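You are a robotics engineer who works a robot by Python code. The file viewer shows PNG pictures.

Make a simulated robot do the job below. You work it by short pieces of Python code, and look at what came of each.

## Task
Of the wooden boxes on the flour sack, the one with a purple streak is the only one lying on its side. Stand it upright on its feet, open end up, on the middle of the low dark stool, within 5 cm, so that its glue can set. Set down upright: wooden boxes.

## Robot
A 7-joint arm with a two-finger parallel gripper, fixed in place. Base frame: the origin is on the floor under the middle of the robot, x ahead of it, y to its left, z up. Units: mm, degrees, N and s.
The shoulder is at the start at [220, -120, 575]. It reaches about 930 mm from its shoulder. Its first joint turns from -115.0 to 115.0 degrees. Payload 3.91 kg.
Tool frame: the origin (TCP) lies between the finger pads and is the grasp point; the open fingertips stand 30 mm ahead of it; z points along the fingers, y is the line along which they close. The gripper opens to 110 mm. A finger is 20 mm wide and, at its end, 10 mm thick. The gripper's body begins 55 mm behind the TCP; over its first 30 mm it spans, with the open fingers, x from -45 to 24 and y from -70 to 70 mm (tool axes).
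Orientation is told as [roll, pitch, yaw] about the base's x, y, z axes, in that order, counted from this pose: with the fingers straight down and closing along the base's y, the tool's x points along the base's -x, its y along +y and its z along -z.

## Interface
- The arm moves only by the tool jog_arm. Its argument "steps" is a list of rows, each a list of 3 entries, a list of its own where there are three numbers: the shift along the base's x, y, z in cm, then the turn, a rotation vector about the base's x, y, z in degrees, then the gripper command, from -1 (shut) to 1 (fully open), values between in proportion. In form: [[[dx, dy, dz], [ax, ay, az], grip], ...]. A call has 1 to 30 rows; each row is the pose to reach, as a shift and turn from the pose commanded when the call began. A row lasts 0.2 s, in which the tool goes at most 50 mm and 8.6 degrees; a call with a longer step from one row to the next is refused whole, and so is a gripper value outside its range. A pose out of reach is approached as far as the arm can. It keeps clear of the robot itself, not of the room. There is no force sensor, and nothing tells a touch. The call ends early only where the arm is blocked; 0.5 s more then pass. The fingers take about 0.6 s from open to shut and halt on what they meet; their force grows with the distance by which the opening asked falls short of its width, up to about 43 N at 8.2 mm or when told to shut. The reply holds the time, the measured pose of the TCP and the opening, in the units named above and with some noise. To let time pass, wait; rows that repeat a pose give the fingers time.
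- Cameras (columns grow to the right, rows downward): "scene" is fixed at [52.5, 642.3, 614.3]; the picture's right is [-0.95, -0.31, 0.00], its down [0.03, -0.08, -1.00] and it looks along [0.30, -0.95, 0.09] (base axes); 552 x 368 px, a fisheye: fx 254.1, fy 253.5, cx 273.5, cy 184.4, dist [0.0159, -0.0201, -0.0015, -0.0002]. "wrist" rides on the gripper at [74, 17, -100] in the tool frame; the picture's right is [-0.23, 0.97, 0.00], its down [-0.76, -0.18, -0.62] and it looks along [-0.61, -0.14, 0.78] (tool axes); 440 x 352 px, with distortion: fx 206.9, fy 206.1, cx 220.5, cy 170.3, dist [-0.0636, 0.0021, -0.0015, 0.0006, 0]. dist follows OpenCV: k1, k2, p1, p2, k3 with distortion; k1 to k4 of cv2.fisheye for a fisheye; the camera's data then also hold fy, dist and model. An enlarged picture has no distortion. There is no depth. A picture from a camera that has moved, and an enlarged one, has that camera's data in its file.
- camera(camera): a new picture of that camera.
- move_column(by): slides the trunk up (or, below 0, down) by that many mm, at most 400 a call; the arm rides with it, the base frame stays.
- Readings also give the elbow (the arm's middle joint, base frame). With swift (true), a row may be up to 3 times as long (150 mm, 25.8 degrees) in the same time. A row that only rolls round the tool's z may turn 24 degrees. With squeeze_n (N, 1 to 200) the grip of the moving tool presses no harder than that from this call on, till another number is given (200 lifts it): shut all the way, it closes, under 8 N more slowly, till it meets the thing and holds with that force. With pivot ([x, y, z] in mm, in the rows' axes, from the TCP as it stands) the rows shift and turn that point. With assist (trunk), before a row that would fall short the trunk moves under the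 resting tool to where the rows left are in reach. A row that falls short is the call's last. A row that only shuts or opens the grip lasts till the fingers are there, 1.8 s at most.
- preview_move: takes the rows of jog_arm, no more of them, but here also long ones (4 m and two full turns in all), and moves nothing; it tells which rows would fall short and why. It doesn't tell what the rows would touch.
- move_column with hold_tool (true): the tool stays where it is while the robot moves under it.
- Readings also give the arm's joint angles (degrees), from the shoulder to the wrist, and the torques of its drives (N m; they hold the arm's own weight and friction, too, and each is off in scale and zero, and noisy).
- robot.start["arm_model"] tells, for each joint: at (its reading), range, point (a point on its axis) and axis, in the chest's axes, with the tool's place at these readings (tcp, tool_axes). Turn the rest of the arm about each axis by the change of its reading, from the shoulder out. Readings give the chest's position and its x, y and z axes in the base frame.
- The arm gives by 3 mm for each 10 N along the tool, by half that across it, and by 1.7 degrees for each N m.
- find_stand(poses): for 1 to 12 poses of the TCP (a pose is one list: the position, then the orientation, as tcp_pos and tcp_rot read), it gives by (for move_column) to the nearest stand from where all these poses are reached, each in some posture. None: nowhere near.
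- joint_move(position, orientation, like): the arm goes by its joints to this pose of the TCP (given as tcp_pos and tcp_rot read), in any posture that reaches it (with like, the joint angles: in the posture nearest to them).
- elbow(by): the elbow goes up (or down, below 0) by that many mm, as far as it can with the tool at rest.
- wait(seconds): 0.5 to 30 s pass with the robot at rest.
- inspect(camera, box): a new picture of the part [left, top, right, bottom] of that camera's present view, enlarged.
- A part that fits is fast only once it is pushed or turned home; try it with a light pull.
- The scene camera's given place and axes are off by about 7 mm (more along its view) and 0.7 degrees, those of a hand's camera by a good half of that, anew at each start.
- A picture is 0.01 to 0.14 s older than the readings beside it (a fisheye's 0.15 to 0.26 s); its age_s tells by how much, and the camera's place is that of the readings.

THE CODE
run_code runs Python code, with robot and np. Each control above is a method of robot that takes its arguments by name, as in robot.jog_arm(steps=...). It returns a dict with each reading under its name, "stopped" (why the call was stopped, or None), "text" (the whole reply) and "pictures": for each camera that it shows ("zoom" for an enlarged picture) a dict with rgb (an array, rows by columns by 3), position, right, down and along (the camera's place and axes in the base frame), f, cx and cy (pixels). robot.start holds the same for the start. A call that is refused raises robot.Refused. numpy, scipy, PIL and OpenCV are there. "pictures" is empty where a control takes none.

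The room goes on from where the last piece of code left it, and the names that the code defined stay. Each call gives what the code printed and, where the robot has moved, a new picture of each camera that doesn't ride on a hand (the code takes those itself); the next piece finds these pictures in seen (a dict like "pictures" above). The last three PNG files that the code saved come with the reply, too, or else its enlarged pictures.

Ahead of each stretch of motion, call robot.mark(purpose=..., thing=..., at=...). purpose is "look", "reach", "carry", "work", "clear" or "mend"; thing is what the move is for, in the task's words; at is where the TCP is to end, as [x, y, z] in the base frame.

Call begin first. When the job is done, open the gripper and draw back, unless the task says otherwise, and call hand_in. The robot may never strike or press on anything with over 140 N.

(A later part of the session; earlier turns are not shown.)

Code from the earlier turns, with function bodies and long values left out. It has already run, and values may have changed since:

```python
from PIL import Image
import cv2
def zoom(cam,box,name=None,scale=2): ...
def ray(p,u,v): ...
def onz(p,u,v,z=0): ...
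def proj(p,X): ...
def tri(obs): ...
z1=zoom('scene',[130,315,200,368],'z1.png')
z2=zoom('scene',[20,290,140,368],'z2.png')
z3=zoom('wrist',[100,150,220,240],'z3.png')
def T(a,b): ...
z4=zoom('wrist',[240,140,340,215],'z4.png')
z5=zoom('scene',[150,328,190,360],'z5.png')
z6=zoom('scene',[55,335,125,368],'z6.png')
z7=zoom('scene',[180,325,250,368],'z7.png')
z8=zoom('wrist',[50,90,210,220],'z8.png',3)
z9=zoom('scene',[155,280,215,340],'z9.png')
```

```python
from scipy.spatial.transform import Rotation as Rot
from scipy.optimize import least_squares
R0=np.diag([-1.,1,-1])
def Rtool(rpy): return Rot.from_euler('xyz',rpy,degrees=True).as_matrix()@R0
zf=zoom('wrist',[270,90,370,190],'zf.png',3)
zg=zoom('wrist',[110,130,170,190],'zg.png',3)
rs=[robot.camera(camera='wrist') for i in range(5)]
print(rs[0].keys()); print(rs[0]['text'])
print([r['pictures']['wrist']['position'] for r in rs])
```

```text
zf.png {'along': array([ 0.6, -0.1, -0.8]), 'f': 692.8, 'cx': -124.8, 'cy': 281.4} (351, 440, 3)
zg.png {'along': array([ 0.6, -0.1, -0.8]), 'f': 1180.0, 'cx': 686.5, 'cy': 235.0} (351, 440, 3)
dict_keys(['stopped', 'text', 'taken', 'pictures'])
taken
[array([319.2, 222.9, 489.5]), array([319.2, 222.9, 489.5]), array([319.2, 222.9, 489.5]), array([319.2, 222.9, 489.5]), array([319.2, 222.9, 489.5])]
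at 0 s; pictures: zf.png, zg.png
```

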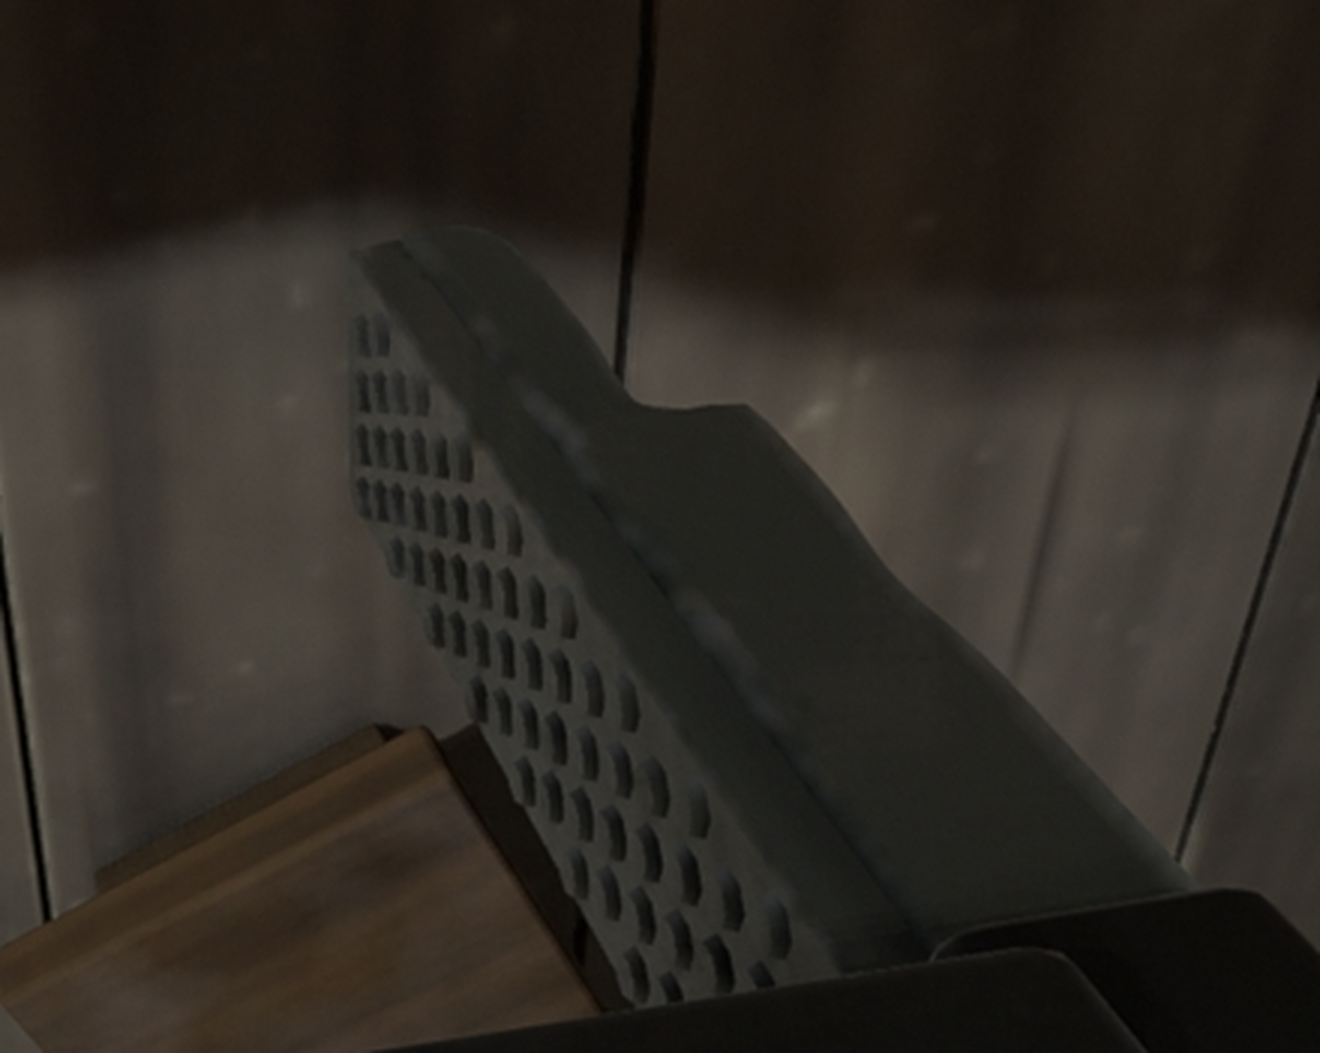

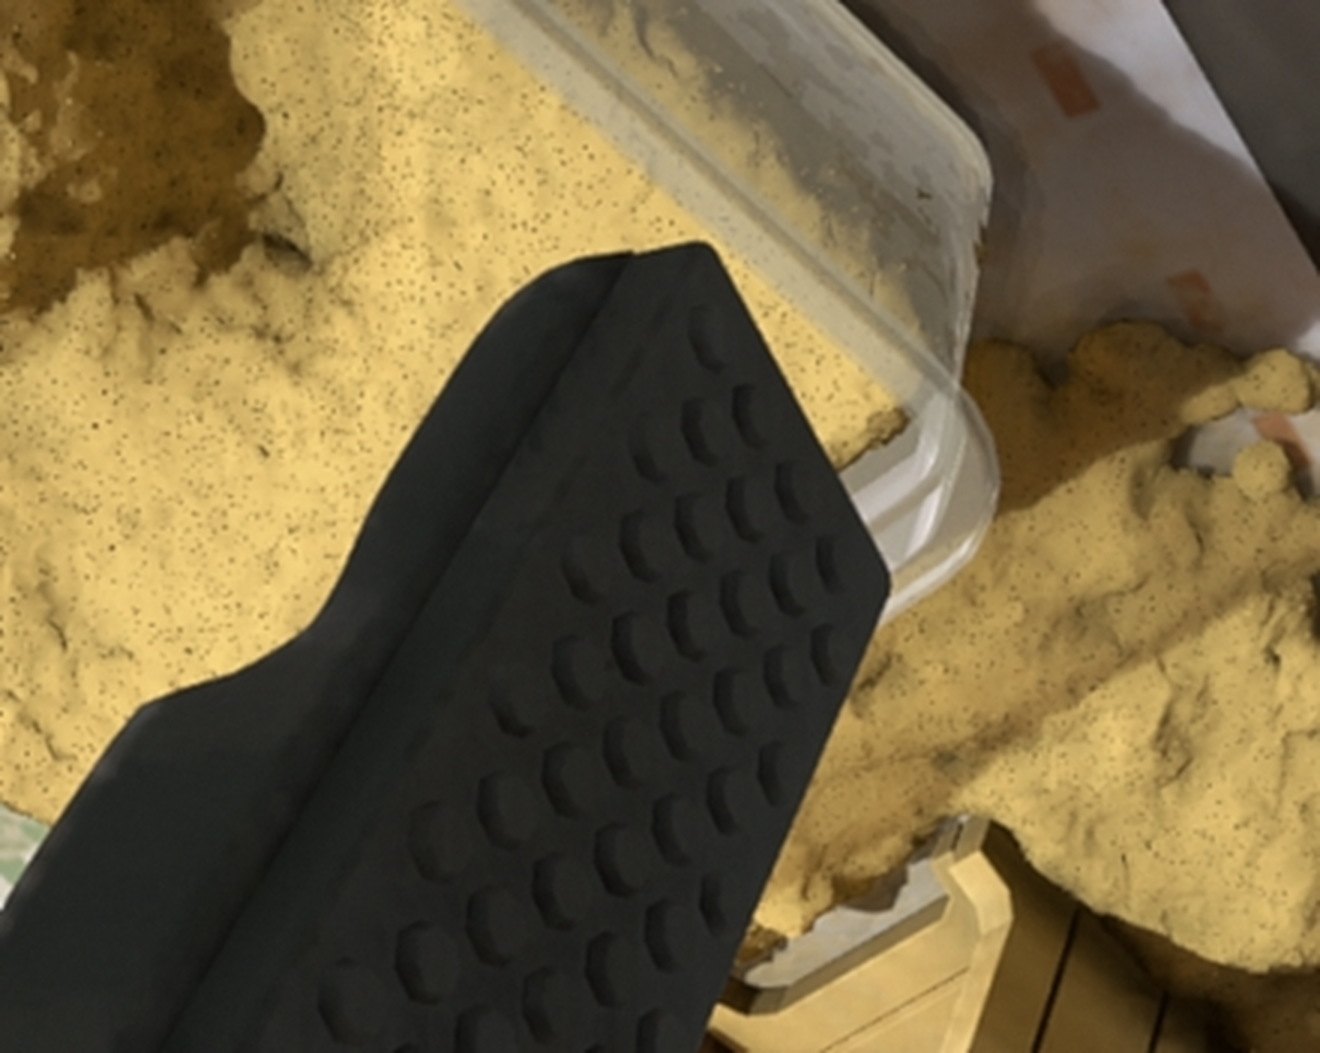

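```python
def corr(p,d,Rt=None):
    # d: 3 translation, 3 rotvec(deg); in tool axes if Rt given
    q=dict(p); t=np.array(d[:3]); rv=np.array(d[3:6])
    if Rt is not None: t=Rt@t; rv=Rt@rv
    Rm=Rot.from_rotvec(rv,degrees=True).as_matrix()
    q['position']=p['position']+t
    for k in('right','down','along'): q[k]=Rm@p[k]
    return q
Rt0=Rtool([0,0,0]); P0=np.array([391.6,206.5,390.0])
def tp(v): return P0+Rt0@np.array(v,float)
# observations: (pic, is_wrist, (u,v), scale, point-name)
def px(uv,s): return (np.array(uv,float)+0.5)/s-0.5
obs=[]
def add(name,*os_):
    for p,w,uv,s in os_: obs.append((name,p,w,px(uv,s)))
add('fB',(z7,0,(945,920),2),(z8,1,(432,140),3))
add('fm',(z7,0,(1092,568),2),(z8,1,(112,272),3))
add('ft',(z7,0,(760,317),2),(z8,1,(225,677),3))
add('fn',(z7,0,(694,313),2),(z8,1,(272,712),3))
add('fleg',(z6,0,(667,706),2),(z4,1,(473,183),2))
add('tip',(z1,0,(361,789),2),(z3,1,(668,346),2))
add('S0',(z6,0,(979,263),2),(z4,1,(157,422),2))
add('S1',(z6,0,(784,504),2),(z4,1,(530,216),2))
add('S2',(z6,0,(108,598),2))
add('S3',(z6,0,(483,317),2))
add('S0l',(z6,0,(980,292),2),(z4,1,(147,376),2))
add('S1l',(z6,0,(783,549),2),(z4,1,(513,185),2))
add('g1',(z5,0,(613,433),2),(z3,1,(434,388),2))
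add('g2',(z5,0,(487,438),2),(z3,1,(474,420),2))
add('Bo+t',(z5,0,(740,428),2),(z3,1,(396,335),2))
add('Bo+b',(z5,0,(727,890),2),(z3,1,(441,215),2))
add('Bo-t',(z5,0,(905,159),2))
add('Bf+t',(z1,0,(357,463),2))
add('Bf-t',(z5,0,(235,186),2))
add('Bf+b',(z1,0,(346,738),2))
add('F-+',(z9,0,(921,528),2),(zg,1,(708,240),3))
add('F--',(z9,0,(829,514),2),(zg,1,(893,585),3))
add('F++',(z9,0,(465,893),2),(zf,1,(352,250),3))
add('F+-',(zf,1,(350,512),3))
free=['tip','g1','g2','S0l','S1l']; floor=['fB','fm','ft','fn','fleg']
def pts(x):
    P={}
    bx,by,byaw,L,W,H=x[12:18]; a=np.array([np.cos(np.radians(byaw)),np.sin(np.radians(byaw)),0]); b=np.array([-a[1],a[0],0])
    for e,se in(('o',-1),('f',1)):
        for s,ss in(('+',1),('-',-1)):
            for t,h in(('t',H+2),('b',2)):
                P['B'+e+s+t]=np.array([bx,by,h])+se*L/2*a+ss*W/2*b
    sx,sy,syaw,SL,SW,SH=x[18:24]; a=np.array([np.cos(np.radians(syaw)),np.sin(np.radians(syaw)),0]); b=np.array([-a[1],a[0],0])
    for n,(i,j) in zip(['S0','S1','S2','S3'],[(-1,-1),(-1,1),(1,1),(1,-1)]): P[n]=np.array([sx,sy,SH])+i*SL/2*a+j*SW/2*b
    k=24
    for n in free: P[n]=x[k:k+3];k+=3
    for n in floor: P[n]=np.array([x[k],x[k+1],0 if n=='fleg' else 2]);k+=2
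    for s,sy in(('+',55),('-',-55)):
        for t,sx in(('+',10),('-',-10)): P['F'+s+t]=tp([sx,sy,30])
    return P
def res(x,show=False):
    P=pts(x);r=[]
    for n,p,w,uv in obs:
        q=corr(p,x[6:12],Rt0) if w else corr(p,x[:6])
        d=ray(q,*uv); v=P[n]-q['position']; e=v-d*(v@d)
        r+=list(e/(0.7 if n[0]=='F' else 1.3))
        if show: print(n,w,P[n],round(np.linalg.norm(e),1))
    r+=list(x[:3]/6)+list(x[3:6]/0.6)+list(x[6:9]/3)+list(x[9:12]/0.4)
    return np.array(r)
x0=np.r_[np.zeros(12),740,-58,23,138,85,85,780,360,25,270,120,90,790,0,10,710,-60,85,740,-50,85,700,240,70,650,350,70,400,-30,400,-150,550,-200,560,-200,700,360]
sol=least_squares(res,x0); x=sol.x; res(x,True)
np.set_printoptions(precision=2,suppress=True)
print('scene',x[:6],'wrist',x[6:12]);print('box',x[12:18]);print('stool',x[18:24])
cov=np.linalg.inv(sol.jac.T@sol.jac);print(np.sqrt(np.diag(cov))[:24])
```

```text
fB 0 [ 428.7 -107.9    2. ] 0.8
fB 1 [ 428.7 -107.9    2. ] 0.6
fm 0 [ 445.5 -238.5    2. ] 0.2
fm 1 [ 445.5 -238.5    2. ] 0.2
ft 0 [ 605.9 -317.9    2. ] 0.7
ft 1 [ 605.9 -317.9    2. ] 0.5
fn 0 [ 627.4 -312.     2. ] 0.8
fn 1 [ 627.4 -312.     2. ] 0.8
fleg 0 [702.6 363.5   0. ] 1.2
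fleg 1 [702.6 363.5   0. ] 0.9
tip 0 [774.1  20.    6.4] 0.8
tip 1 [774.1  20.    6.4] 0.8
S0 0 [697.1 242.   96.1] 0.3
S0 1 [697.1 242.   96.1] 0.7
S1 0 [645.7 352.6  96.1] 1.1
S1 1 [645.7 352.6  96.1] 1.8
S2 0 [895.  468.6  96.1] 0.6
S3 0 [946.5 357.9  96.1] 0.5
S0l 0 [694.6 241.9  79. ] 0.2
S0l 1 [694.6 241.9  79. ] 0.2
S1l 0 [645.3 352.5  77.4] 0.7
S1l 1 [645.3 352.5  77.4] 0.7
g1 0 [701.5 -45.2  85.9] 0.4
g1 1 [701.5 -45.2  85.9] 0.4
g2 0 [724.1 -37.5  85. ] 0.1
g2 1 [724.1 -37.5  85. ] 0.1
Bo+t 0 [677.1 -52.3  85.2] 1.7
Bo+t 1 [677.1 -52.3  85.2] 4.8
Bo+b 0 [677.1 -52.3   2. ] 1.6
Bo+b 1 [677.1 -52.3   2. ] 2.2
Bo-t 0 [ 710.5 -134.7   85.2] 0.1
Bf+t 0 [805.4  -0.2  85.2] 2.3
Bf-t 0 [838.8 -82.7  85.2] 0.1
Bf+b 0 [805.4  -0.2   2. ] 2.0
F-+ 0 [381.6 151.5 360. ] 0.3
F-+ 1 [381.6 151.5 360. ] 0.3
F-- 0 [401.6 151.5 360. ] 0.6
F-- 1 [401.6 151.5 360. ] 0.5
F++ 0 [381.6 261.5 360. ] 0.7
F++ 1 [381.6 261.5 360. ] 0.0
F+- 1 [401.6 261.5 360. ] 0.4
scene [ 7.09 -8.93  7.45  0.09 -0.01  0.35] wrist [ 2.06  3.24 -3.78 -0.12  0.04 -0.31]
box [757.96 -67.48  22.08 138.44  88.98  83.18]
stool [796.07 355.28  24.94 275.   122.    96.12]
[2.89 2.48 2.15 0.19 0.22 0.23 0.79 0.83 0.95 0.24 0.25 0.22 3.14 3.21
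 0.68 1.38 2.38 1.16 3.94 2.27 0.44 2.89 1.4  2.33]
at 0 s; pictures: none, as the robot has not moved
```

```python
dS=x[:6].copy(); dW=x[6:12].copy()
cS=lambda p:corr(p,dS)
print('tub corners',tri([(cS(z7),*px((185,815),2)),(corr(z8,dW,Rt0),*px((915,560),3))]),tri([(cS(z7),*px((912,278),2)),(corr(z8,dW,Rt0),*px((115,530),3))]))
print('tub far-right corner',onz(cS(z7),*px((420,295),2),80))
print('upright boxes',[onz(cS(z1),*px(p,2),2) for p in[(174,400),(400,402),(690,286),(915,251)]])
from scipy.spatial.transform import Slerp
def rz(d): return Rot.from_euler('z',d,degrees=True).as_matrix()
def ry(d): return Rot.from_euler('y',d,degrees=True).as_matrix()
def pose(yaw,lean,roll=0): return rz(yaw)@ry(-lean)@R0@rz(roll)
cmdP=np.array([391.6,206.4,390.0]); cmdR=Rt0.copy()
def rows(path,P=None,R=None):
    P=cmdP if P is None else P; R=cmdR if R is None else R
    return [[list(map(float,(p-P)/10)),list(map(float,Rot.from_matrix(r@R.T).as_rotvec(degrees=True))),float(g)] for p,r,g in path]
al=20
G=np.array([756,-68.3,56.]); RG=pose(22,al)
Hv=G-130*RG[:,2]
print(Hv)
S=np.array([796,355,96+72.])-14*np.array([np.cos(np.radians(25)),np.sin(np.radians(25)),0])
for sgn in(1,-1):
    path=[(Hv,RG,1),(G,RG,1),(G+[0,0,150],RG,1)]
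    A=G+[0,0,150];B=S+[0,0,70]
    for t in np.linspace(0,1,13)[1:]:
        path.append((A+(B-A)*t+[0,0,50*np.sin(np.pi*t)],pose(22+3*t,al+(90-2*al)*t,sgn*180*t),1))
    path.append((S,path[-1][1],1))
    r=robot.preview_move(steps=rows(path)); print(sgn,r)
```

```text
tub corners (array([566.57,  14.52,  80.  ]), [0.7029096050830235, 0.7029096050830654]) (array([ 497.74, -219.57,   85.84]), [0.08380578948223383, 0.08380578948220907])
tub far-right corner [ 640.7  -174.79   80.  ]
upright boxes [array([1032.89, -106.63,    2.  ]), array([ 942.88, -134.66,    2.  ]), array([ 891.76, -234.65,    2.  ]), array([ 814.64, -287.73,    2.  ])]
[714.77 -84.96 178.16]
1 {'stopped': None, 'text': 'every row is in reach', 'every row is in reach': '', 'pictures': {}}
-1 {'stopped': None, 'text': 'every row is in reach', 'every row is in reach': '', 'pictures': {}}
at 0 s; pictures: scene
```

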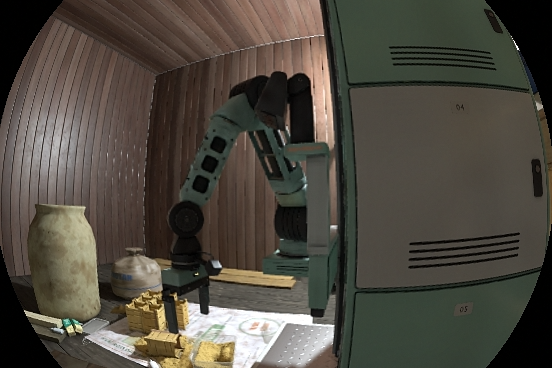

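```python
def bez(C,t):
    C=[np.array(c,float) for c in C]
    while len(C)>1: C=[a+(b-a)*t for a,b in zip(C[:-1],C[1:])]
    return C[0]
def timed(f,vmax=42,wmax=7.5,ramp=3,nmin=2):
    # f(t)->(p,R,g); resample with eased speed within the row limits
    ts=np.linspace(0,1,401);Q=[f(t) for t in ts]
    c=[max(np.linalg.norm(b[0]-a[0])/vmax,np.degrees(Rot.from_matrix(b[1]@a[1].T).magnitude())/wmax,1e-9) for a,b in zip(Q[:-1],Q[1:])]
    s=np.r_[0,np.cumsum(c)]
    n=nmin
    while True:
        v=np.array([min(1,(i+1)/(ramp+1),(n-i)/(ramp+1)) for i in range(n)])
        if v.sum()>=s[-1]: break
        n+=1
    return [f(float(np.interp(u,s,ts))) for u in np.cumsum(v)/v.sum()*s[-1]]
def go(path,**kw):
    global cmdP,cmdR,last
    r=robot.jog_arm(steps=rows(path),**kw); last=r
    cmdP,cmdR=path[-1][0].copy(),path[-1][1].copy()
    print(r['text']); print('aim',cmdP,Rot.from_matrix(cmdR@R0.T).as_euler('xyz',degrees=True))
    return r
def sl(Ra,Rb,t): return Rot.from_rotvec(t*Rot.from_matrix(Rb@Ra.T).as_rotvec()).as_matrix()@Ra
Pa,Ra=cmdP.copy(),cmdR.copy()
path=timed(lambda t:(bez([Pa,Hv-110*RG[:,2],Hv],t),sl(Ra,RG,min(1,t*1.1)),1),ramp=2)
print(len(path),robot.preview_move(steps=rows(path))['text'])
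robot.mark(purpose='reach',thing='wooden box with a purple streak, lying on its side',at=[float(v) for v in G])
r=go(path)
w1=robot.camera(camera='wrist')['pictures']['wrist']
Image.fromarray(w1['rgb']).resize((1320,1056),Image.LANCZOS).save('w1.png')
R1=Rtool(r['tcp_rot'])
y1=zoom('wrist',[130,60,310,204],'y1.png',3)
y2=zoom('scene',[120,280,230,368],'y2.png',2)
```

```text
14 every row is in reach
clock: 4.0
tcp_pos: [715.1, -83.9, 178.2]
tcp_rot: [-0.1, -19.8, 22.1]
width: 110.1
joint angles: [2.2, 64.5, 4.3, 110.2, -15.5, -13.5, -7.3]
joint torques: [-1.16, -21.21, 1.1, -1.66, -0.01, -0.3, 0.16]
elbow: [580.3, -130.5, 704.1]
joints allow a turn about the tool's z of: [310.0, -270.0]
trunk travel left (down, up): [-150.0, 840.0]
chest position: [219.9, 0.1, 575.0]
chest axes: [[1.0, 0.0, -0.0011], [0.0, 1.0, 0.0005], [0.0011, -0.0005, 1.0]]
aim [714.77 -84.96 178.16] [  0. -20.  22.]
y1.png {'along': array([ 0.83,  0.18, -0.53]), 'f': 488.8, 'cx': 221.4, 'cy': 269.3} (351, 440, 3)
y2.png {'along': array([ 0.3 , -0.95,  0.09]), 'f': 780.9, 'cx': 693.3, 'cy': -295.9} (552, 552, 3)
at 4 s; pictures: scene, w1.png, y1.png, y2.png
```

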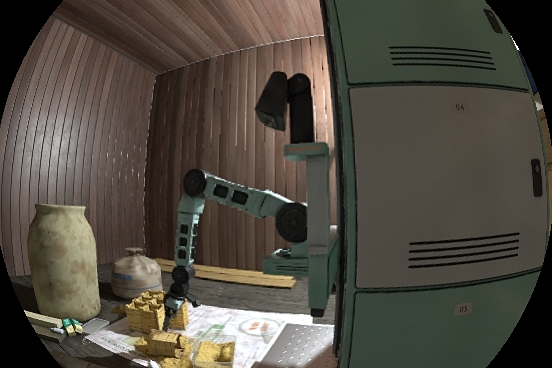

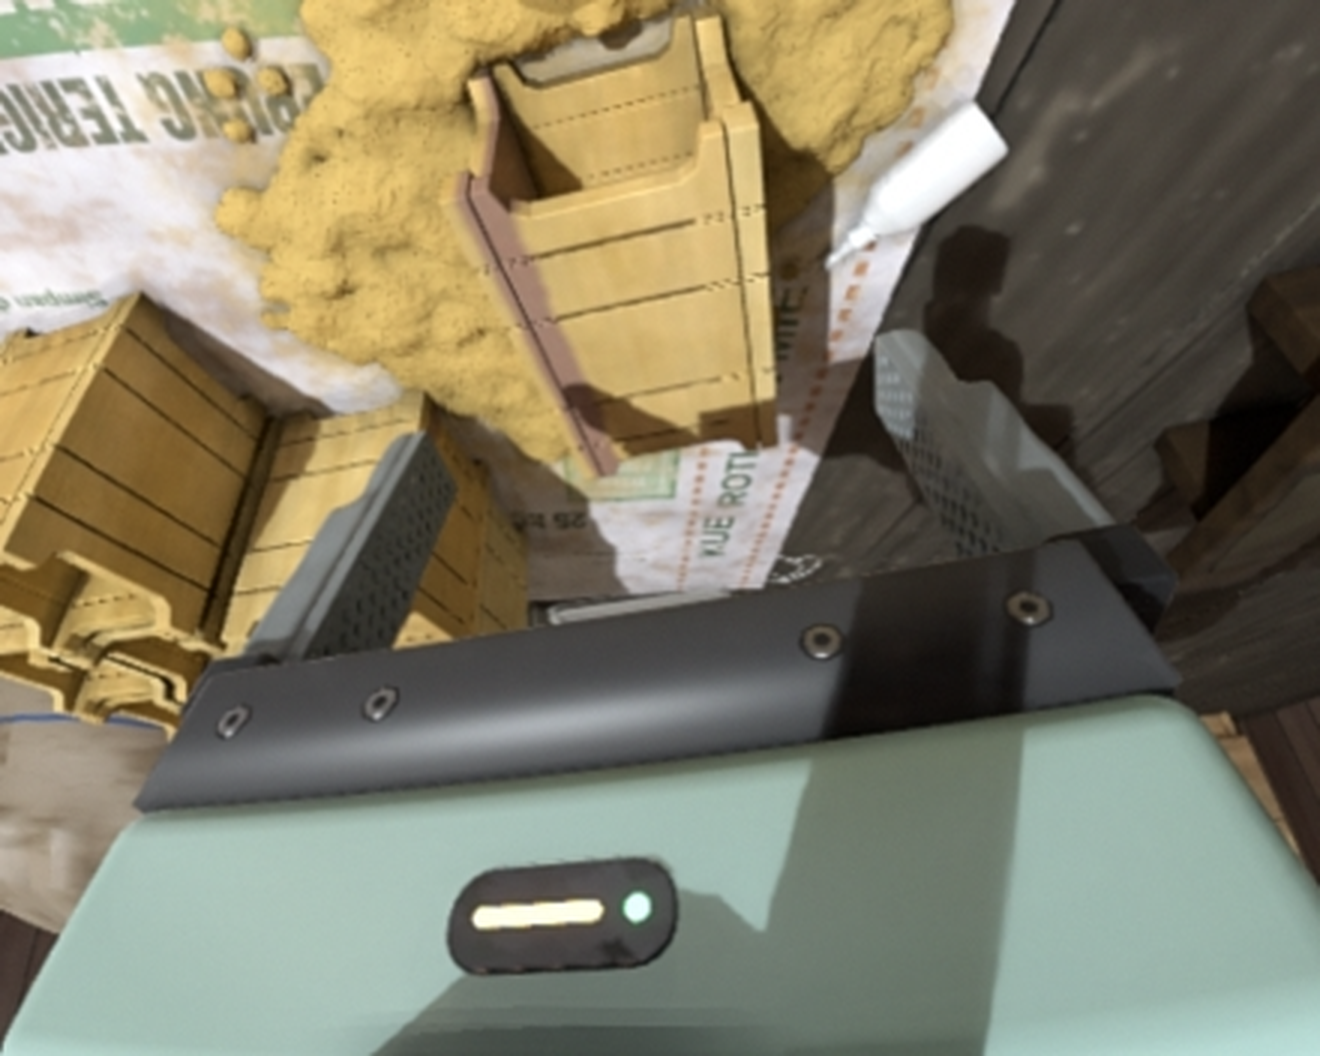

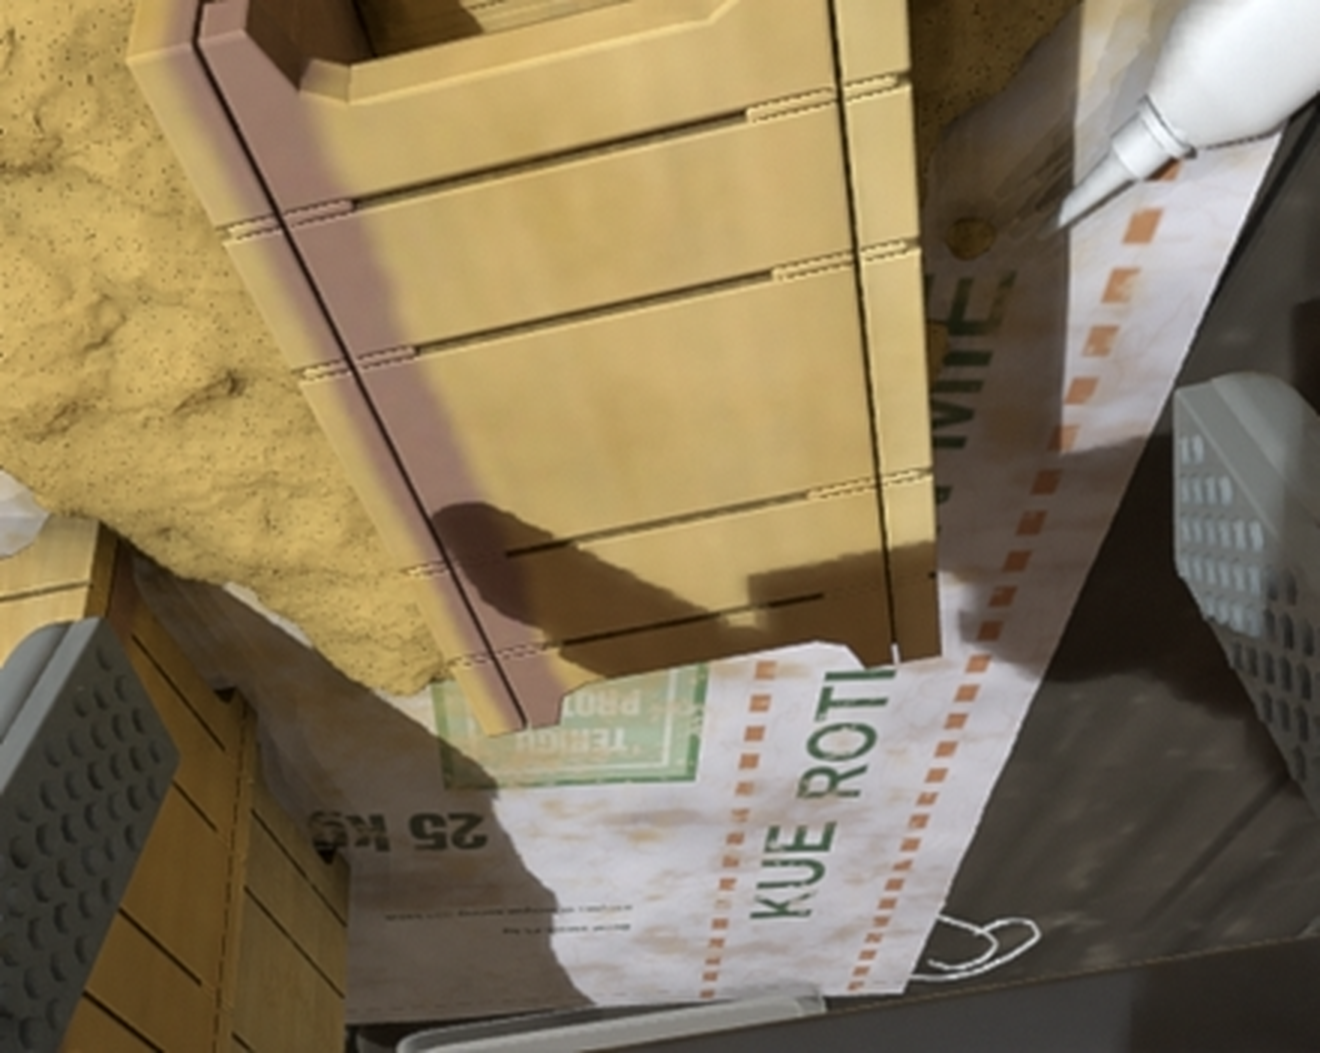

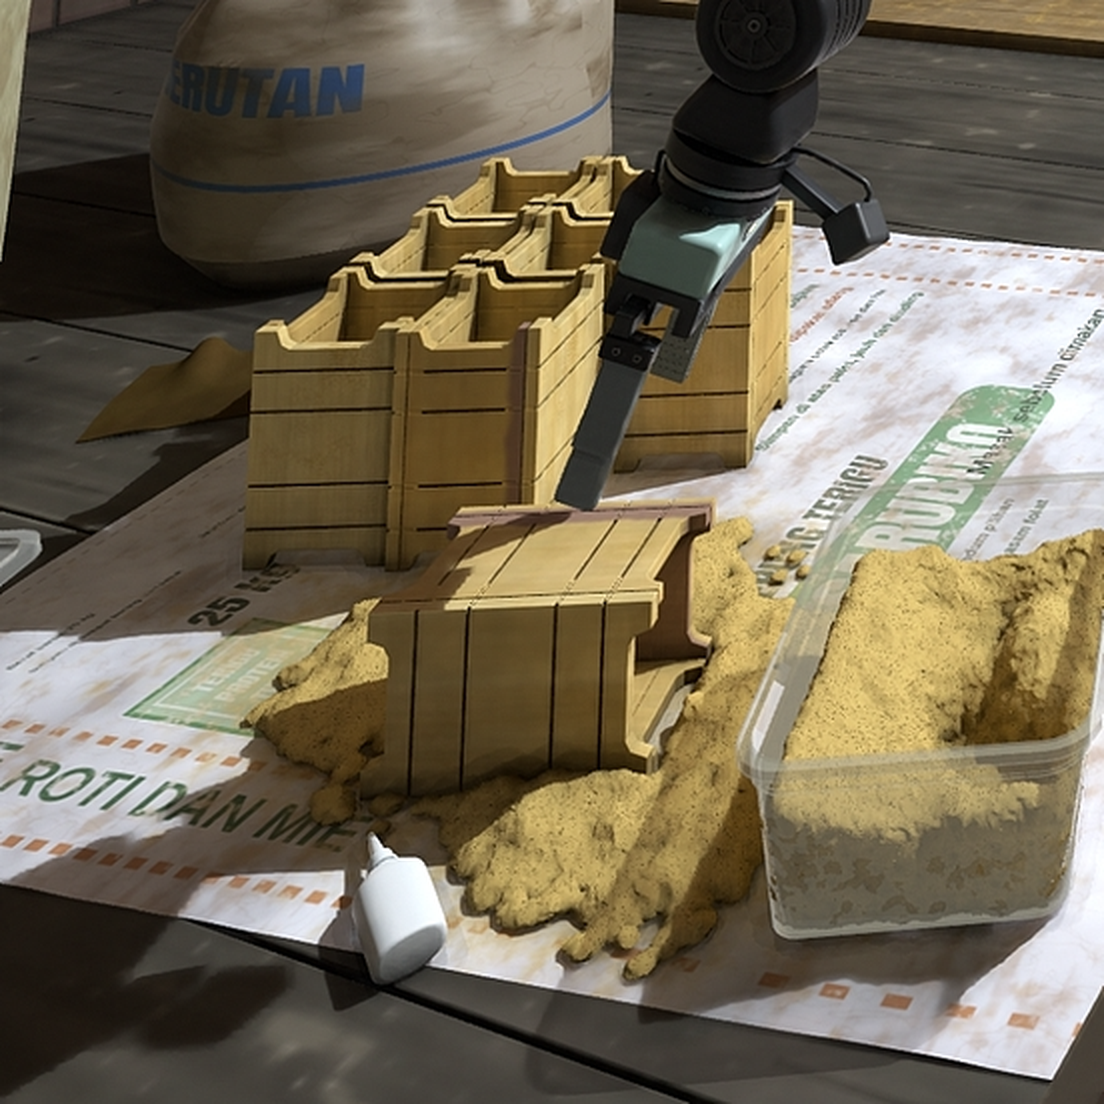

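```python
y3=zoom('wrist',[140,0,270,104],'y3.png',3)
c1=corr(y1,dW,R1)
for n,a,b in [('f+t',(941,657),(z1,(357,463))),('f-t',(484,735),(z5,(235,186))),('o-t',(128,62),(z5,(905,159))),('g1',(912,80),(z5,(613,433))),('g2',(920,247),(z5,(487,438))),('g3',(932,477),(z5,(255,449))),('tip',(1062,226),(z1,(361,789)))]:
    print(n,tri([(c1,*px(a,3)),(cS(b[0]),*px(b[1],2))]),onz(c1,*px(a,3),85))
```

```text
y3.png {'along': array([ 0.83,  0.18, -0.53]), 'f': 637.8, 'cx': 271.6, 'cy': 556.9} (351, 440, 3)
f+t (array([811.03,  -4.12,  84.45]), [0.46558028878158847, 0.46558028878151014]) [811.09  -4.21  85.  ]
f-t (array([843.9 , -86.97,  82.67]), [0.7161657165065773, 0.7161657165066028]) [841.86 -87.15  85.  ]
o-t (array([ 712.7 , -136.98,   83.53]), [0.05315939536074686, 0.05315939536081118]) [ 711.84 -136.68   85.  ]
g1 (array([701.82, -45.74,  85.43]), [0.2595150167634152, 0.2595150167634881]) [702.34 -45.45  85.  ]
g2 (array([724.19, -37.29,  85.35]), [0.4425793050515129, 0.44257930505141096]) [724.97 -36.93  85.  ]
g3 (array([765.01, -21.68,  85.09]), [0.7997925751887348, 0.79979257518868]) [766.19 -21.23  85.  ]
tip (array([771.45,  21.46,   7.64]), [0.08004457586972095, 0.08004457586989315]) [719.54 -18.75  85.  ]
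at 4 s; pictures: y3.png
```

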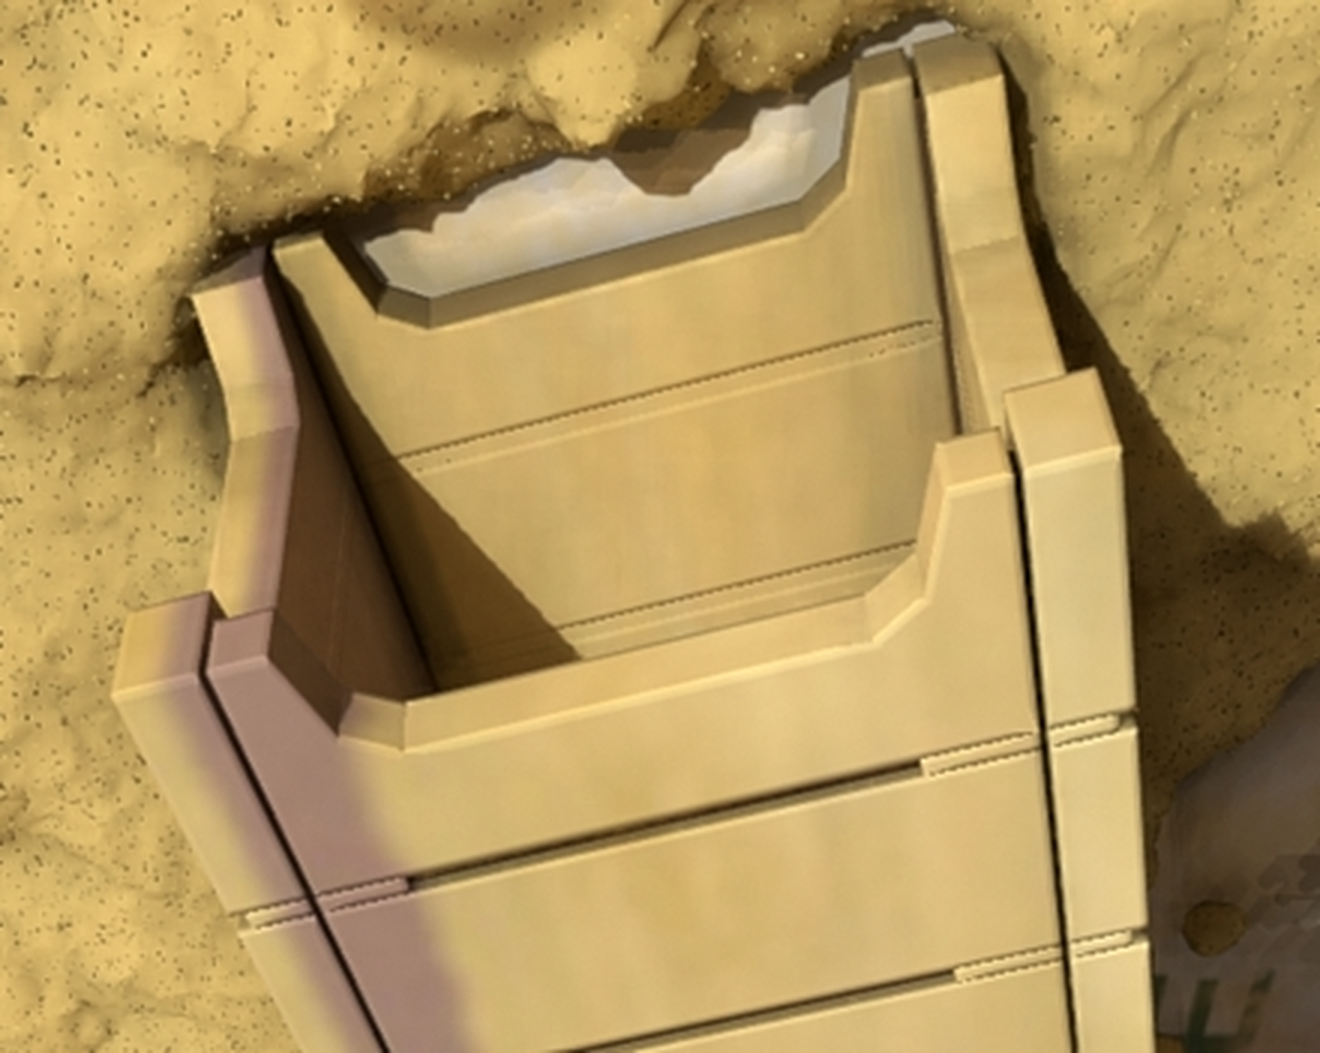

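```python
G=np.array([759.6,-71.6,56.]); RG=pose(21,al)
Pa,Ra=cmdP.copy(),cmdR.copy()
path=timed(lambda t:(bez([Pa,G-90*RG[:,2],G],t),sl(Ra,RG,min(1,t*2)),1),vmax=32,ramp=2)
path.append((G,RG,-1))
print(len(path))
robot.mark(purpose='reach',thing='wooden box with a purple streak, lying on its side',at=[float(v) for v in G])
r=go(path,squeeze_n=30)
w2=robot.camera(camera='wrist')['pictures']['wrist']
Image.fromarray(w2['rgb']).resize((880,704),Image.LANCZOS).save('w2.png')
y4=zoom('scene',[125,300,205,368],'y4.png',2)
```

```text
8
clock: 7.2
tcp_pos: [760.5, -69.9, 56.8]
tcp_rot: [0.2, -19.9, 20.8]
width: 87.8
joint angles: [1.1, 84.1, 5.1, 86.8, -15.3, -9.6, -6.9]
joint torques: [-0.52, -23.43, 1.04, -2.42, -0.06, -0.37, 0.09]
elbow: [603.5, -121.0, 575.1]
joints allow a turn about the tool's z of: [260.0, -250.0]
trunk travel left (down, up): [-150.0, 840.0]
chest position: [220.0, 0.1, 575.0]
chest axes: [[1.0, 0.0, -0.0012], [0.0, 1.0, 0.0005], [0.0012, -0.0005, 1.0]]
aim [759.6 -71.6  56. ] [  0. -20.  21.]
y4.png {'along': array([ 0.3 , -0.95,  0.09]), 'f': 1002.4, 'cx': 849.2, 'cy': -502.1} (552, 552, 3)
at 7 s; pictures: scene, w2.png, y4.png
```

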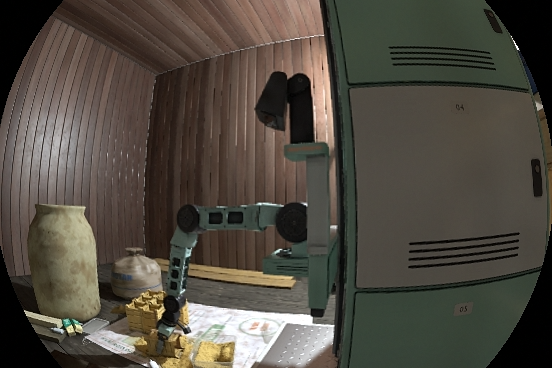

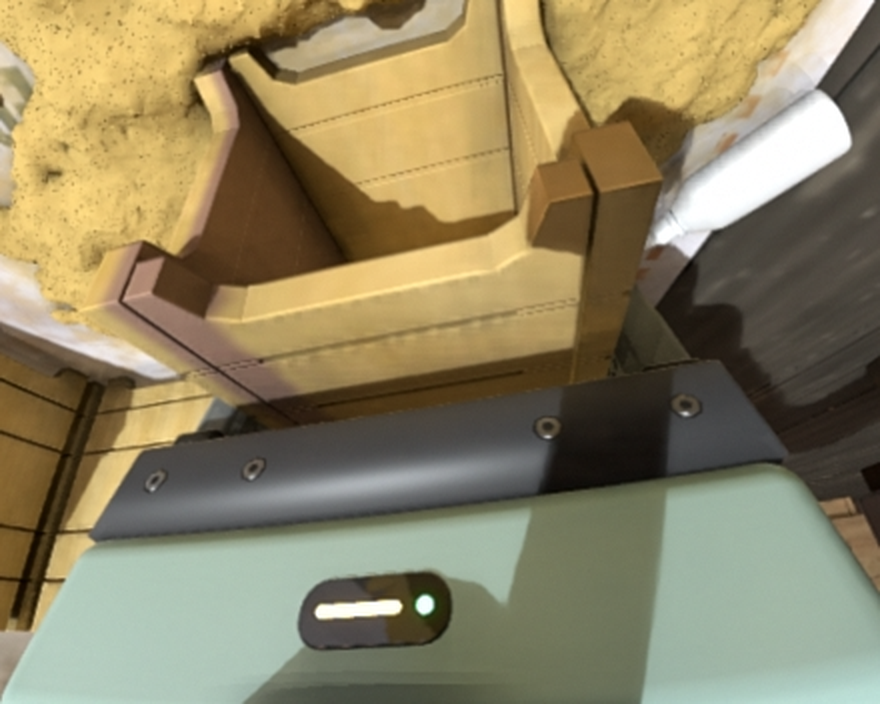

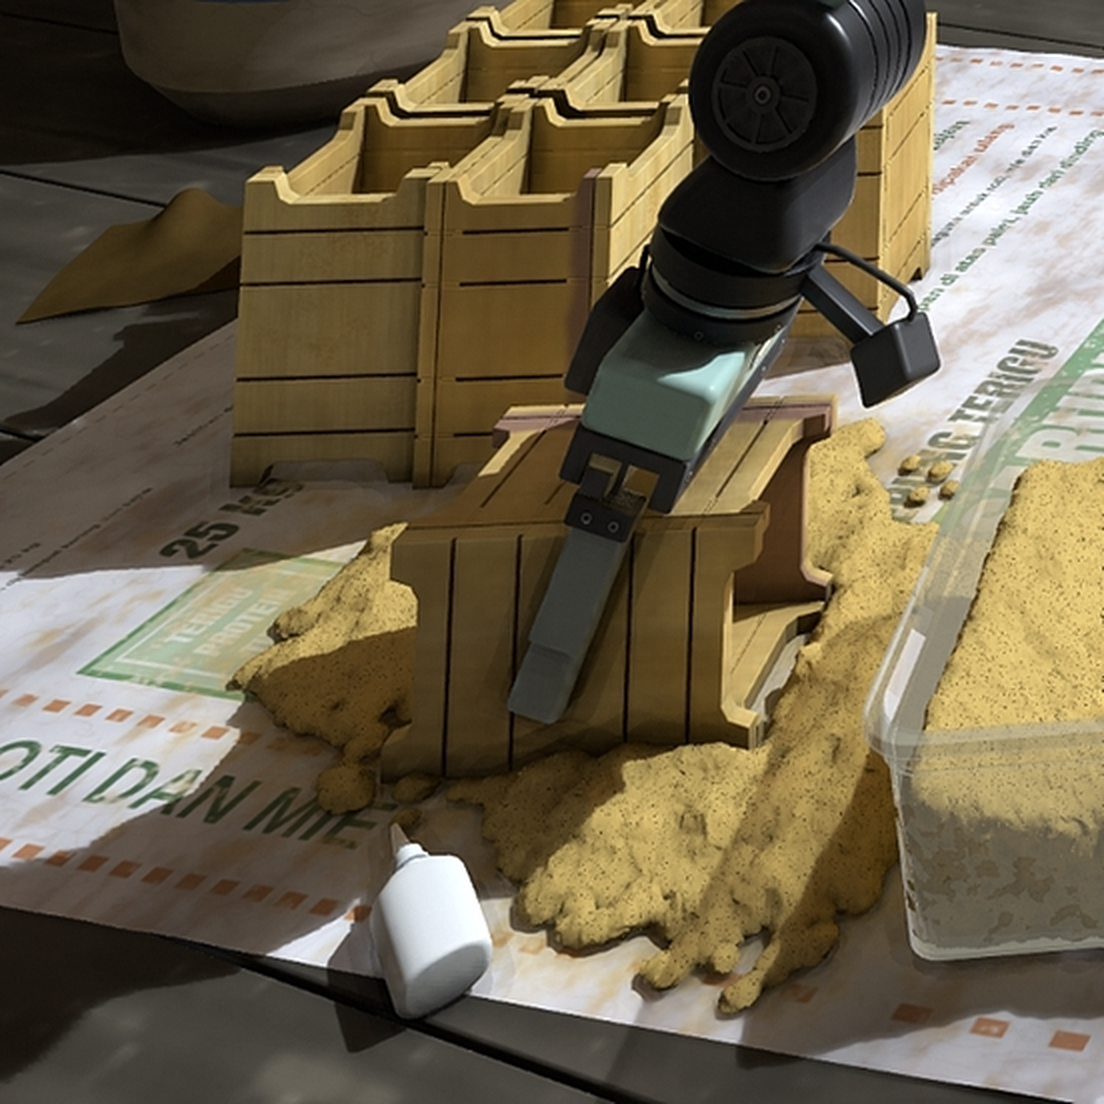

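```python
M=robot.start['arm_model']; q0=np.array(M['at']); rng=np.array(M['range'])
chest=np.array([220,0.1,575.])
def fk(q,all=False):
    Rm=np.eye(3);t=np.zeros(3);J=[]
    for i in range(7):
        a=np.array(M['axis'][i]);a/=np.linalg.norm(a);p=np.array(M['point'][i])
        J.append(chest+Rm@p+t)
        Ri=Rot.from_rotvec(a*np.radians(q[i]-q0[i])).as_matrix()
        t=t+Rm@(p-Ri@p);Rm=Rm@Ri
    P=chest+Rm@np.array(M['tcp'])+t;Rr=Rm@np.array(M['tool_axes']).T
    return (P,Rr,J) if all else (P,Rr)
def ik(P,Rr,q):
    def f(v):
        p,r=fk(v);return np.r_[p-P,3*Rot.from_matrix(r@Rr.T).as_rotvec(degrees=True),0.02*(v-q),0.01*v[2]]
    return least_squares(f,q).x
qn=np.array(last['joint angles']);print(fk(qn)[0])
Pg=np.array(last['tcp_pos']);Rg=Rtool(last['tcp_rot'])
a21=np.array([np.cos(np.radians(21)),np.sin(np.radians(21)),0]);b21=np.array([-a21[1],a21[0],0])
Cb=np.array([761.7,-70.5,43.5]);BL,BW,BH=140,89,83
boxT=np.array([RG.T@(Cb+i*BL/2*a21+j*BW/2*b21+[0,0,k*BH/2]-Pg) for i in(-1,1) for j in(-1,1) for k in(-1,1)])
cT=boxT.mean(0);print('box centre in tool',cT)
RF=pose(25,90-al,180)
SC=np.array([796,355,96.])
S=SC+[0,0,BL/2]-RF@cT;print('place TCP',S, (S+boxT@RF.T)[:,2])
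Hs=S+[0,0,35]
def carry(sgn):
    def f(t):
        p=bez([G,G+[0,0,170],np.array([740,60,300]),Hs+[0,0,110],Hs],t)
        u=np.clip((t-0.14)/(0.9-0.14),0,1); u=0.5*u+0.5*(3*u*u-2*u**3)
        return p,pose(21+4*u,al+(90-2*al)*u,sgn*180*u),-1
    return timed(f,vmax=40,wmax=8.3,ramp=2)
for sgn in(1,-1):
    path=carry(sgn);print(sgn,len(path));q=qn.copy()
    for p,Rr,g in path:
        q=ik(p,Rr,q);B=p+boxT@Rr.T
        print(p.round(),q.round(),'box zmin',B[:,2].min().round(),'xmax',B[:,0].max().round(),'ymax',B[:,1].max().round())
```

```text
[759.88 -70.36  57.63]
box centre in tool [ 3.7  -0.99 12.81]
place TCP [784.36 348.48 166.91] [236. 236. 236. 236.  96.  96.  96.  96.]
1 28
[760. -71.  69.] [  1.  82.   5.  89. -15. -10.  -7.] box zmin 14.0 xmax 842.0 ymax -5.0
[759. -69.  95.] [  1.  79.   5.  92. -15. -10.  -6.] box zmin 40.0 xmax 842.0 ymax -3.0
[758. -59. 133.] [ -1.  73.   5.  97. -14.  -9.  -6.] box zmin 78.0 xmax 841.0 ymax 7.0
[757. -44. 163.] [ -2.  69.   5. 101. -10. -10.  -2.] box zmin 104.0 xmax 839.0 ymax 19.0
[757. -30. 184.] [ -2.  66.   6. 104.  -6. -13.   2.] box zmin 121.0 xmax 836.0 ymax 29.0
[757. -15. 199.] [ -3.  64.   8. 106.  -1. -15.   6.] box zmin 133.0 xmax 832.0 ymax 38.0
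[756.   0. 212.] [ -3.  63.  10. 107.   3. -17.  11.] box zmin 143.0 xmax 837.0 ymax 63.0
[757.  15. 223.] [ -3.  62.  12. 109.   6. -20.  16.] box zmin 152.0 xmax 842.0 ymax 88.0
[757.  31. 233.] [ -3.  62.  14. 109.   9. -23.  20.] box zmin 160.0 xmax 847.0 ymax 112.0
[757.  47. 241.] [ -3.  61.  16. 110.  12. -25.  26.] box zmin 169.0 xmax 850.0 ymax 135.0
[758.  63. 248.] [ -3.  61.  18. 111.  14. -28.  31.] box zmin 177.0 xmax 853.0 ymax 156.0
[758.  79. 254.] [ -3.  62.  21. 111.  16. -31.  37.] box zmin 179.0 xmax 855.0 ymax 176.0
[759.  96. 259.] [ -3.  62.  23. 111.  17. -34.  44.] box zmin 180.0 xmax 856.0 ymax 194.0
[760. 113. 264.] [ -3.  63.  25. 110.  18. -37.  51.] box zmin 180.0 xmax 857.0 ymax 210.0
[761. 130. 268.] [ -4.  64.  26. 110.  18. -39.  57.] box zmin 180.0 xmax 857.0 ymax 225.0
[763. 147. 271.] [ -5.  65.  28. 109.  18. -42.  65.] box zmin 180.0 xmax 857.0 ymax 238.0
[764. 165. 273.] [ -6.  66.  29. 108.  18. -45.  72.] box zmin 179.0 xmax 856.0 ymax 256.0
[765. 182. 274.] [ -7.  68.  30. 106.  18. -47.  80.] box zmin 179.0 xmax 855.0 ymax 278.0
[767. 200. 275.] [ -8.  69.  31. 104.  18. -49.  87.] box zmin 179.0 xmax 854.0 ymax 299.0
[769. 219. 275.] [-10.  71.  32. 102.  18. -51.  95.] box zmin 178.0 xmax 853.0 ymax 318.0
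[771. 237. 274.] [-11.  73.  32. 100.  17. -53. 103.] box zmin 178.0 xmax 851.0 ymax 335.0
[773. 256. 271.] [-13.  74.  33.  97.  17. -55. 111.] box zmin 178.0 xmax 851.0 ymax 351.0
[775. 275. 268.] [-15.  76.  33.  94.  16. -56. 119.] box zmin 178.0 xmax 850.0 ymax 365.0
[777. 295. 262.] [-18.  79.  33.  90.  15. -57. 127.] box zmin 178.0 xmax 850.0 ymax 377.0
[780. 314. 253.] [-20.  82.  33.  86.  14. -58. 135.] box zmin 175.0 xmax 850.0 ymax 388.0
[782. 334. 237.] [-23.  85.  32.  80.  13. -58. 143.] box zmin 166.0 xmax 850.0 ymax 399.0
[784. 347. 215.] [-27.  88.  29.  74.  14. -56. 145.] box zmin 144.0 xmax 852.0 ymax 411.0
[784. 348. 202.] [-29.  89.  26.  72.  15. -55. 148.] box zmin 131.0 xmax 852.0 ymax 413.0
-1 29
[760. -71.  69.] [  1.  82.   5.  89. -15. -10.  -7.] box zmin 14.0 xmax 842.0 ymax -5.0
[759. -69.  94.] [  1.  79.   5.  92. -15. -10.  -6.] box zmin 40.0 xmax 842.0 ymax -3.0
[758. -59. 132.] [ -1.  73.   5.  97. -14.  -9.  -6.] box zmin 77.0 xmax 841.0 ymax 7.0
[758. -45. 161.] [ -3.  69.   4. 100. -16. -10.  -7.] box zmin 103.0 xmax 843.0 ymax 26.0
[757. -31. 181.] [ -5.  66.   2. 103. -18. -13. -10.] box zmin 119.0 xmax 846.0 ymax 45.0
[757. -17. 197.] [ -8.  64.   0. 105. -20. -16. -14.] box zmin 131.0 xmax 848.0 ymax 64.0
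[756.  -3. 210.] [-12.  63.  -2. 107. -21. -18. -17.] box zmin 141.0 xmax 848.0 ymax 81.0
[757.  11. 221.] [-16.  62.  -4. 108. -22. -21. -21.] box zmin 150.0 xmax 848.0 ymax 97.0
[757.  26. 230.] [-19.  61.  -7. 109. -21. -24. -26.] box zmin 158.0 xmax 846.0 ymax 112.0
[757.  41. 238.] [-23.  60. -10. 110. -21. -26. -30.] box zmin 167.0 xmax 843.0 ymax 125.0
[757.  56. 245.] [-27.  60. -12. 110. -20. -29. -36.] box zmin 175.0 xmax 840.0 ymax 138.0
[758.  72. 252.] [-31.  61. -15. 111. -19. -31. -41.] box zmin 179.0 xmax 836.0 ymax 149.0
[759.  88. 257.] [-35.  61. -17. 111. -17. -33. -47.] box zmin 181.0 xmax 831.0 ymax 162.0
[760. 104. 262.] [-38.  61. -19. 110. -15. -34. -53.] box zmin 182.0 xmax 834.0 ymax 182.0
[761. 120. 266.] [-41.  62. -21. 110. -13. -36. -60.] box zmin 182.0 xmax 841.0 ymax 202.0
[762. 136. 269.] [-45.  63. -23. 109. -10. -37. -66.] box zmin 182.0 xmax 846.0 ymax 220.0
[763. 153. 272.] [-48.  64. -24. 108.  -8. -38. -73.] box zmin 181.0 xmax 849.0 ymax 237.0
[764. 170. 273.] [-50.  66. -26. 107.  -5. -39. -80.] box zmin 181.0 xmax 851.0 ymax 256.0
[766. 187. 275.] [-53.  67. -27. 106.  -3. -40. -87.] box zmin 180.0 xmax 851.0 ymax 274.0
[767. 205. 275.] [-56.  69. -29. 104.   0. -40. -94.] box zmin 180.0 xmax 849.0 ymax 292.0
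[769. 222. 275.] [ -58.   70.  -30.  102.    3.  -40. -101.] box zmin 180.0 xmax 847.0 ymax 308.0
[771. 240. 273.] [ -60.   72.  -31.  100.    6.  -41. -109.] box zmin 179.0 xmax 846.0 ymax 325.0
[773. 259. 271.] [ -62.   75.  -33.   97.   10.  -40. -117.] box zmin 179.0 xmax 850.0 ymax 340.0
[775. 277. 267.] [ -64.   77.  -34.   94.   14.  -40. -125.] box zmin 179.0 xmax 852.0 ymax 355.0
[777. 296. 261.] [ -66.   80.  -35.   90.   18.  -39. -133.] box zmin 178.0 xmax 853.0 ymax 370.0
[780. 315. 252.] [ -67.   83.  -36.   86.   22.  -39. -142.] box zmin 175.0 xmax 852.0 ymax 384.0
[782. 335. 237.] [ -68.   87.  -36.   80.   28.  -38. -152.] box zmin 166.0 xmax 850.0 ymax 399.0
[784. 347. 215.] [ -66.   90.  -34.   74.   32.  -37. -158.] box zmin 144.0 xmax 852.0 ymax 411.0
[784. 348. 202.] [ -64.   91.  -31.   72.   33.  -38. -162.] box zmin 131.0 xmax 852.0 ymax 413.0
at 7 s; pictures: none, as the robot has not moved
```

```python
path=carry(1)
pv=robot.preview_move(steps=rows(path))['text'];print(pv)
assert pv=='every row is in reach'
robot.mark(purpose='carry',thing='wooden box with a purple streak, to the middle of the low dark stool',at=[float(v) for v in S])
r=go(path)
R3=Rtool(r['tcp_rot']);P3=np.array(r['tcp_pos'])
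w3=robot.camera(camera='wrist')['pictures']['wrist']
Image.fromarray(w3['rgb']).resize((880,704),Image.LANCZOS).save('w3.png')
y5=zoom('scene',[45,300,125,368],'y5.png',2)
```

```text
every row is in reach
clock: 13.3
tcp_pos: [784.5, 349.1, 202.1]
tcp_rot: [0.4, 69.8, -154.7]
width: 87.9
joint angles: [-8.3, 111.0, 69.4, 72.3, -6.5, -57.9, 107.3]
joint torques: [-1.34, -23.28, 8.36, 0.91, -1.12, -0.24, 0.04]
elbow: [563.1, -35.9, 427.4]
joints allow a turn about the tool's z of: [10.0, -360.0]
trunk travel left (down, up): [-150.0, 840.0]
chest position: [220.0, 0.4, 575.0]
chest axes: [[1.0, 0.0, -0.0012], [0.0, 1.0, 0.0], [0.0012, 0.0, 1.0]]
aim [784.36 348.48 201.91] [   0.   70. -155.]
y5.png {'along': array([ 0.3 , -0.95,  0.09]), 'f': 348.6, 'cx': 747.4, 'cy': -195.8} (552, 552, 3)
at 13 s; pictures: scene, w3.png, y5.png
```

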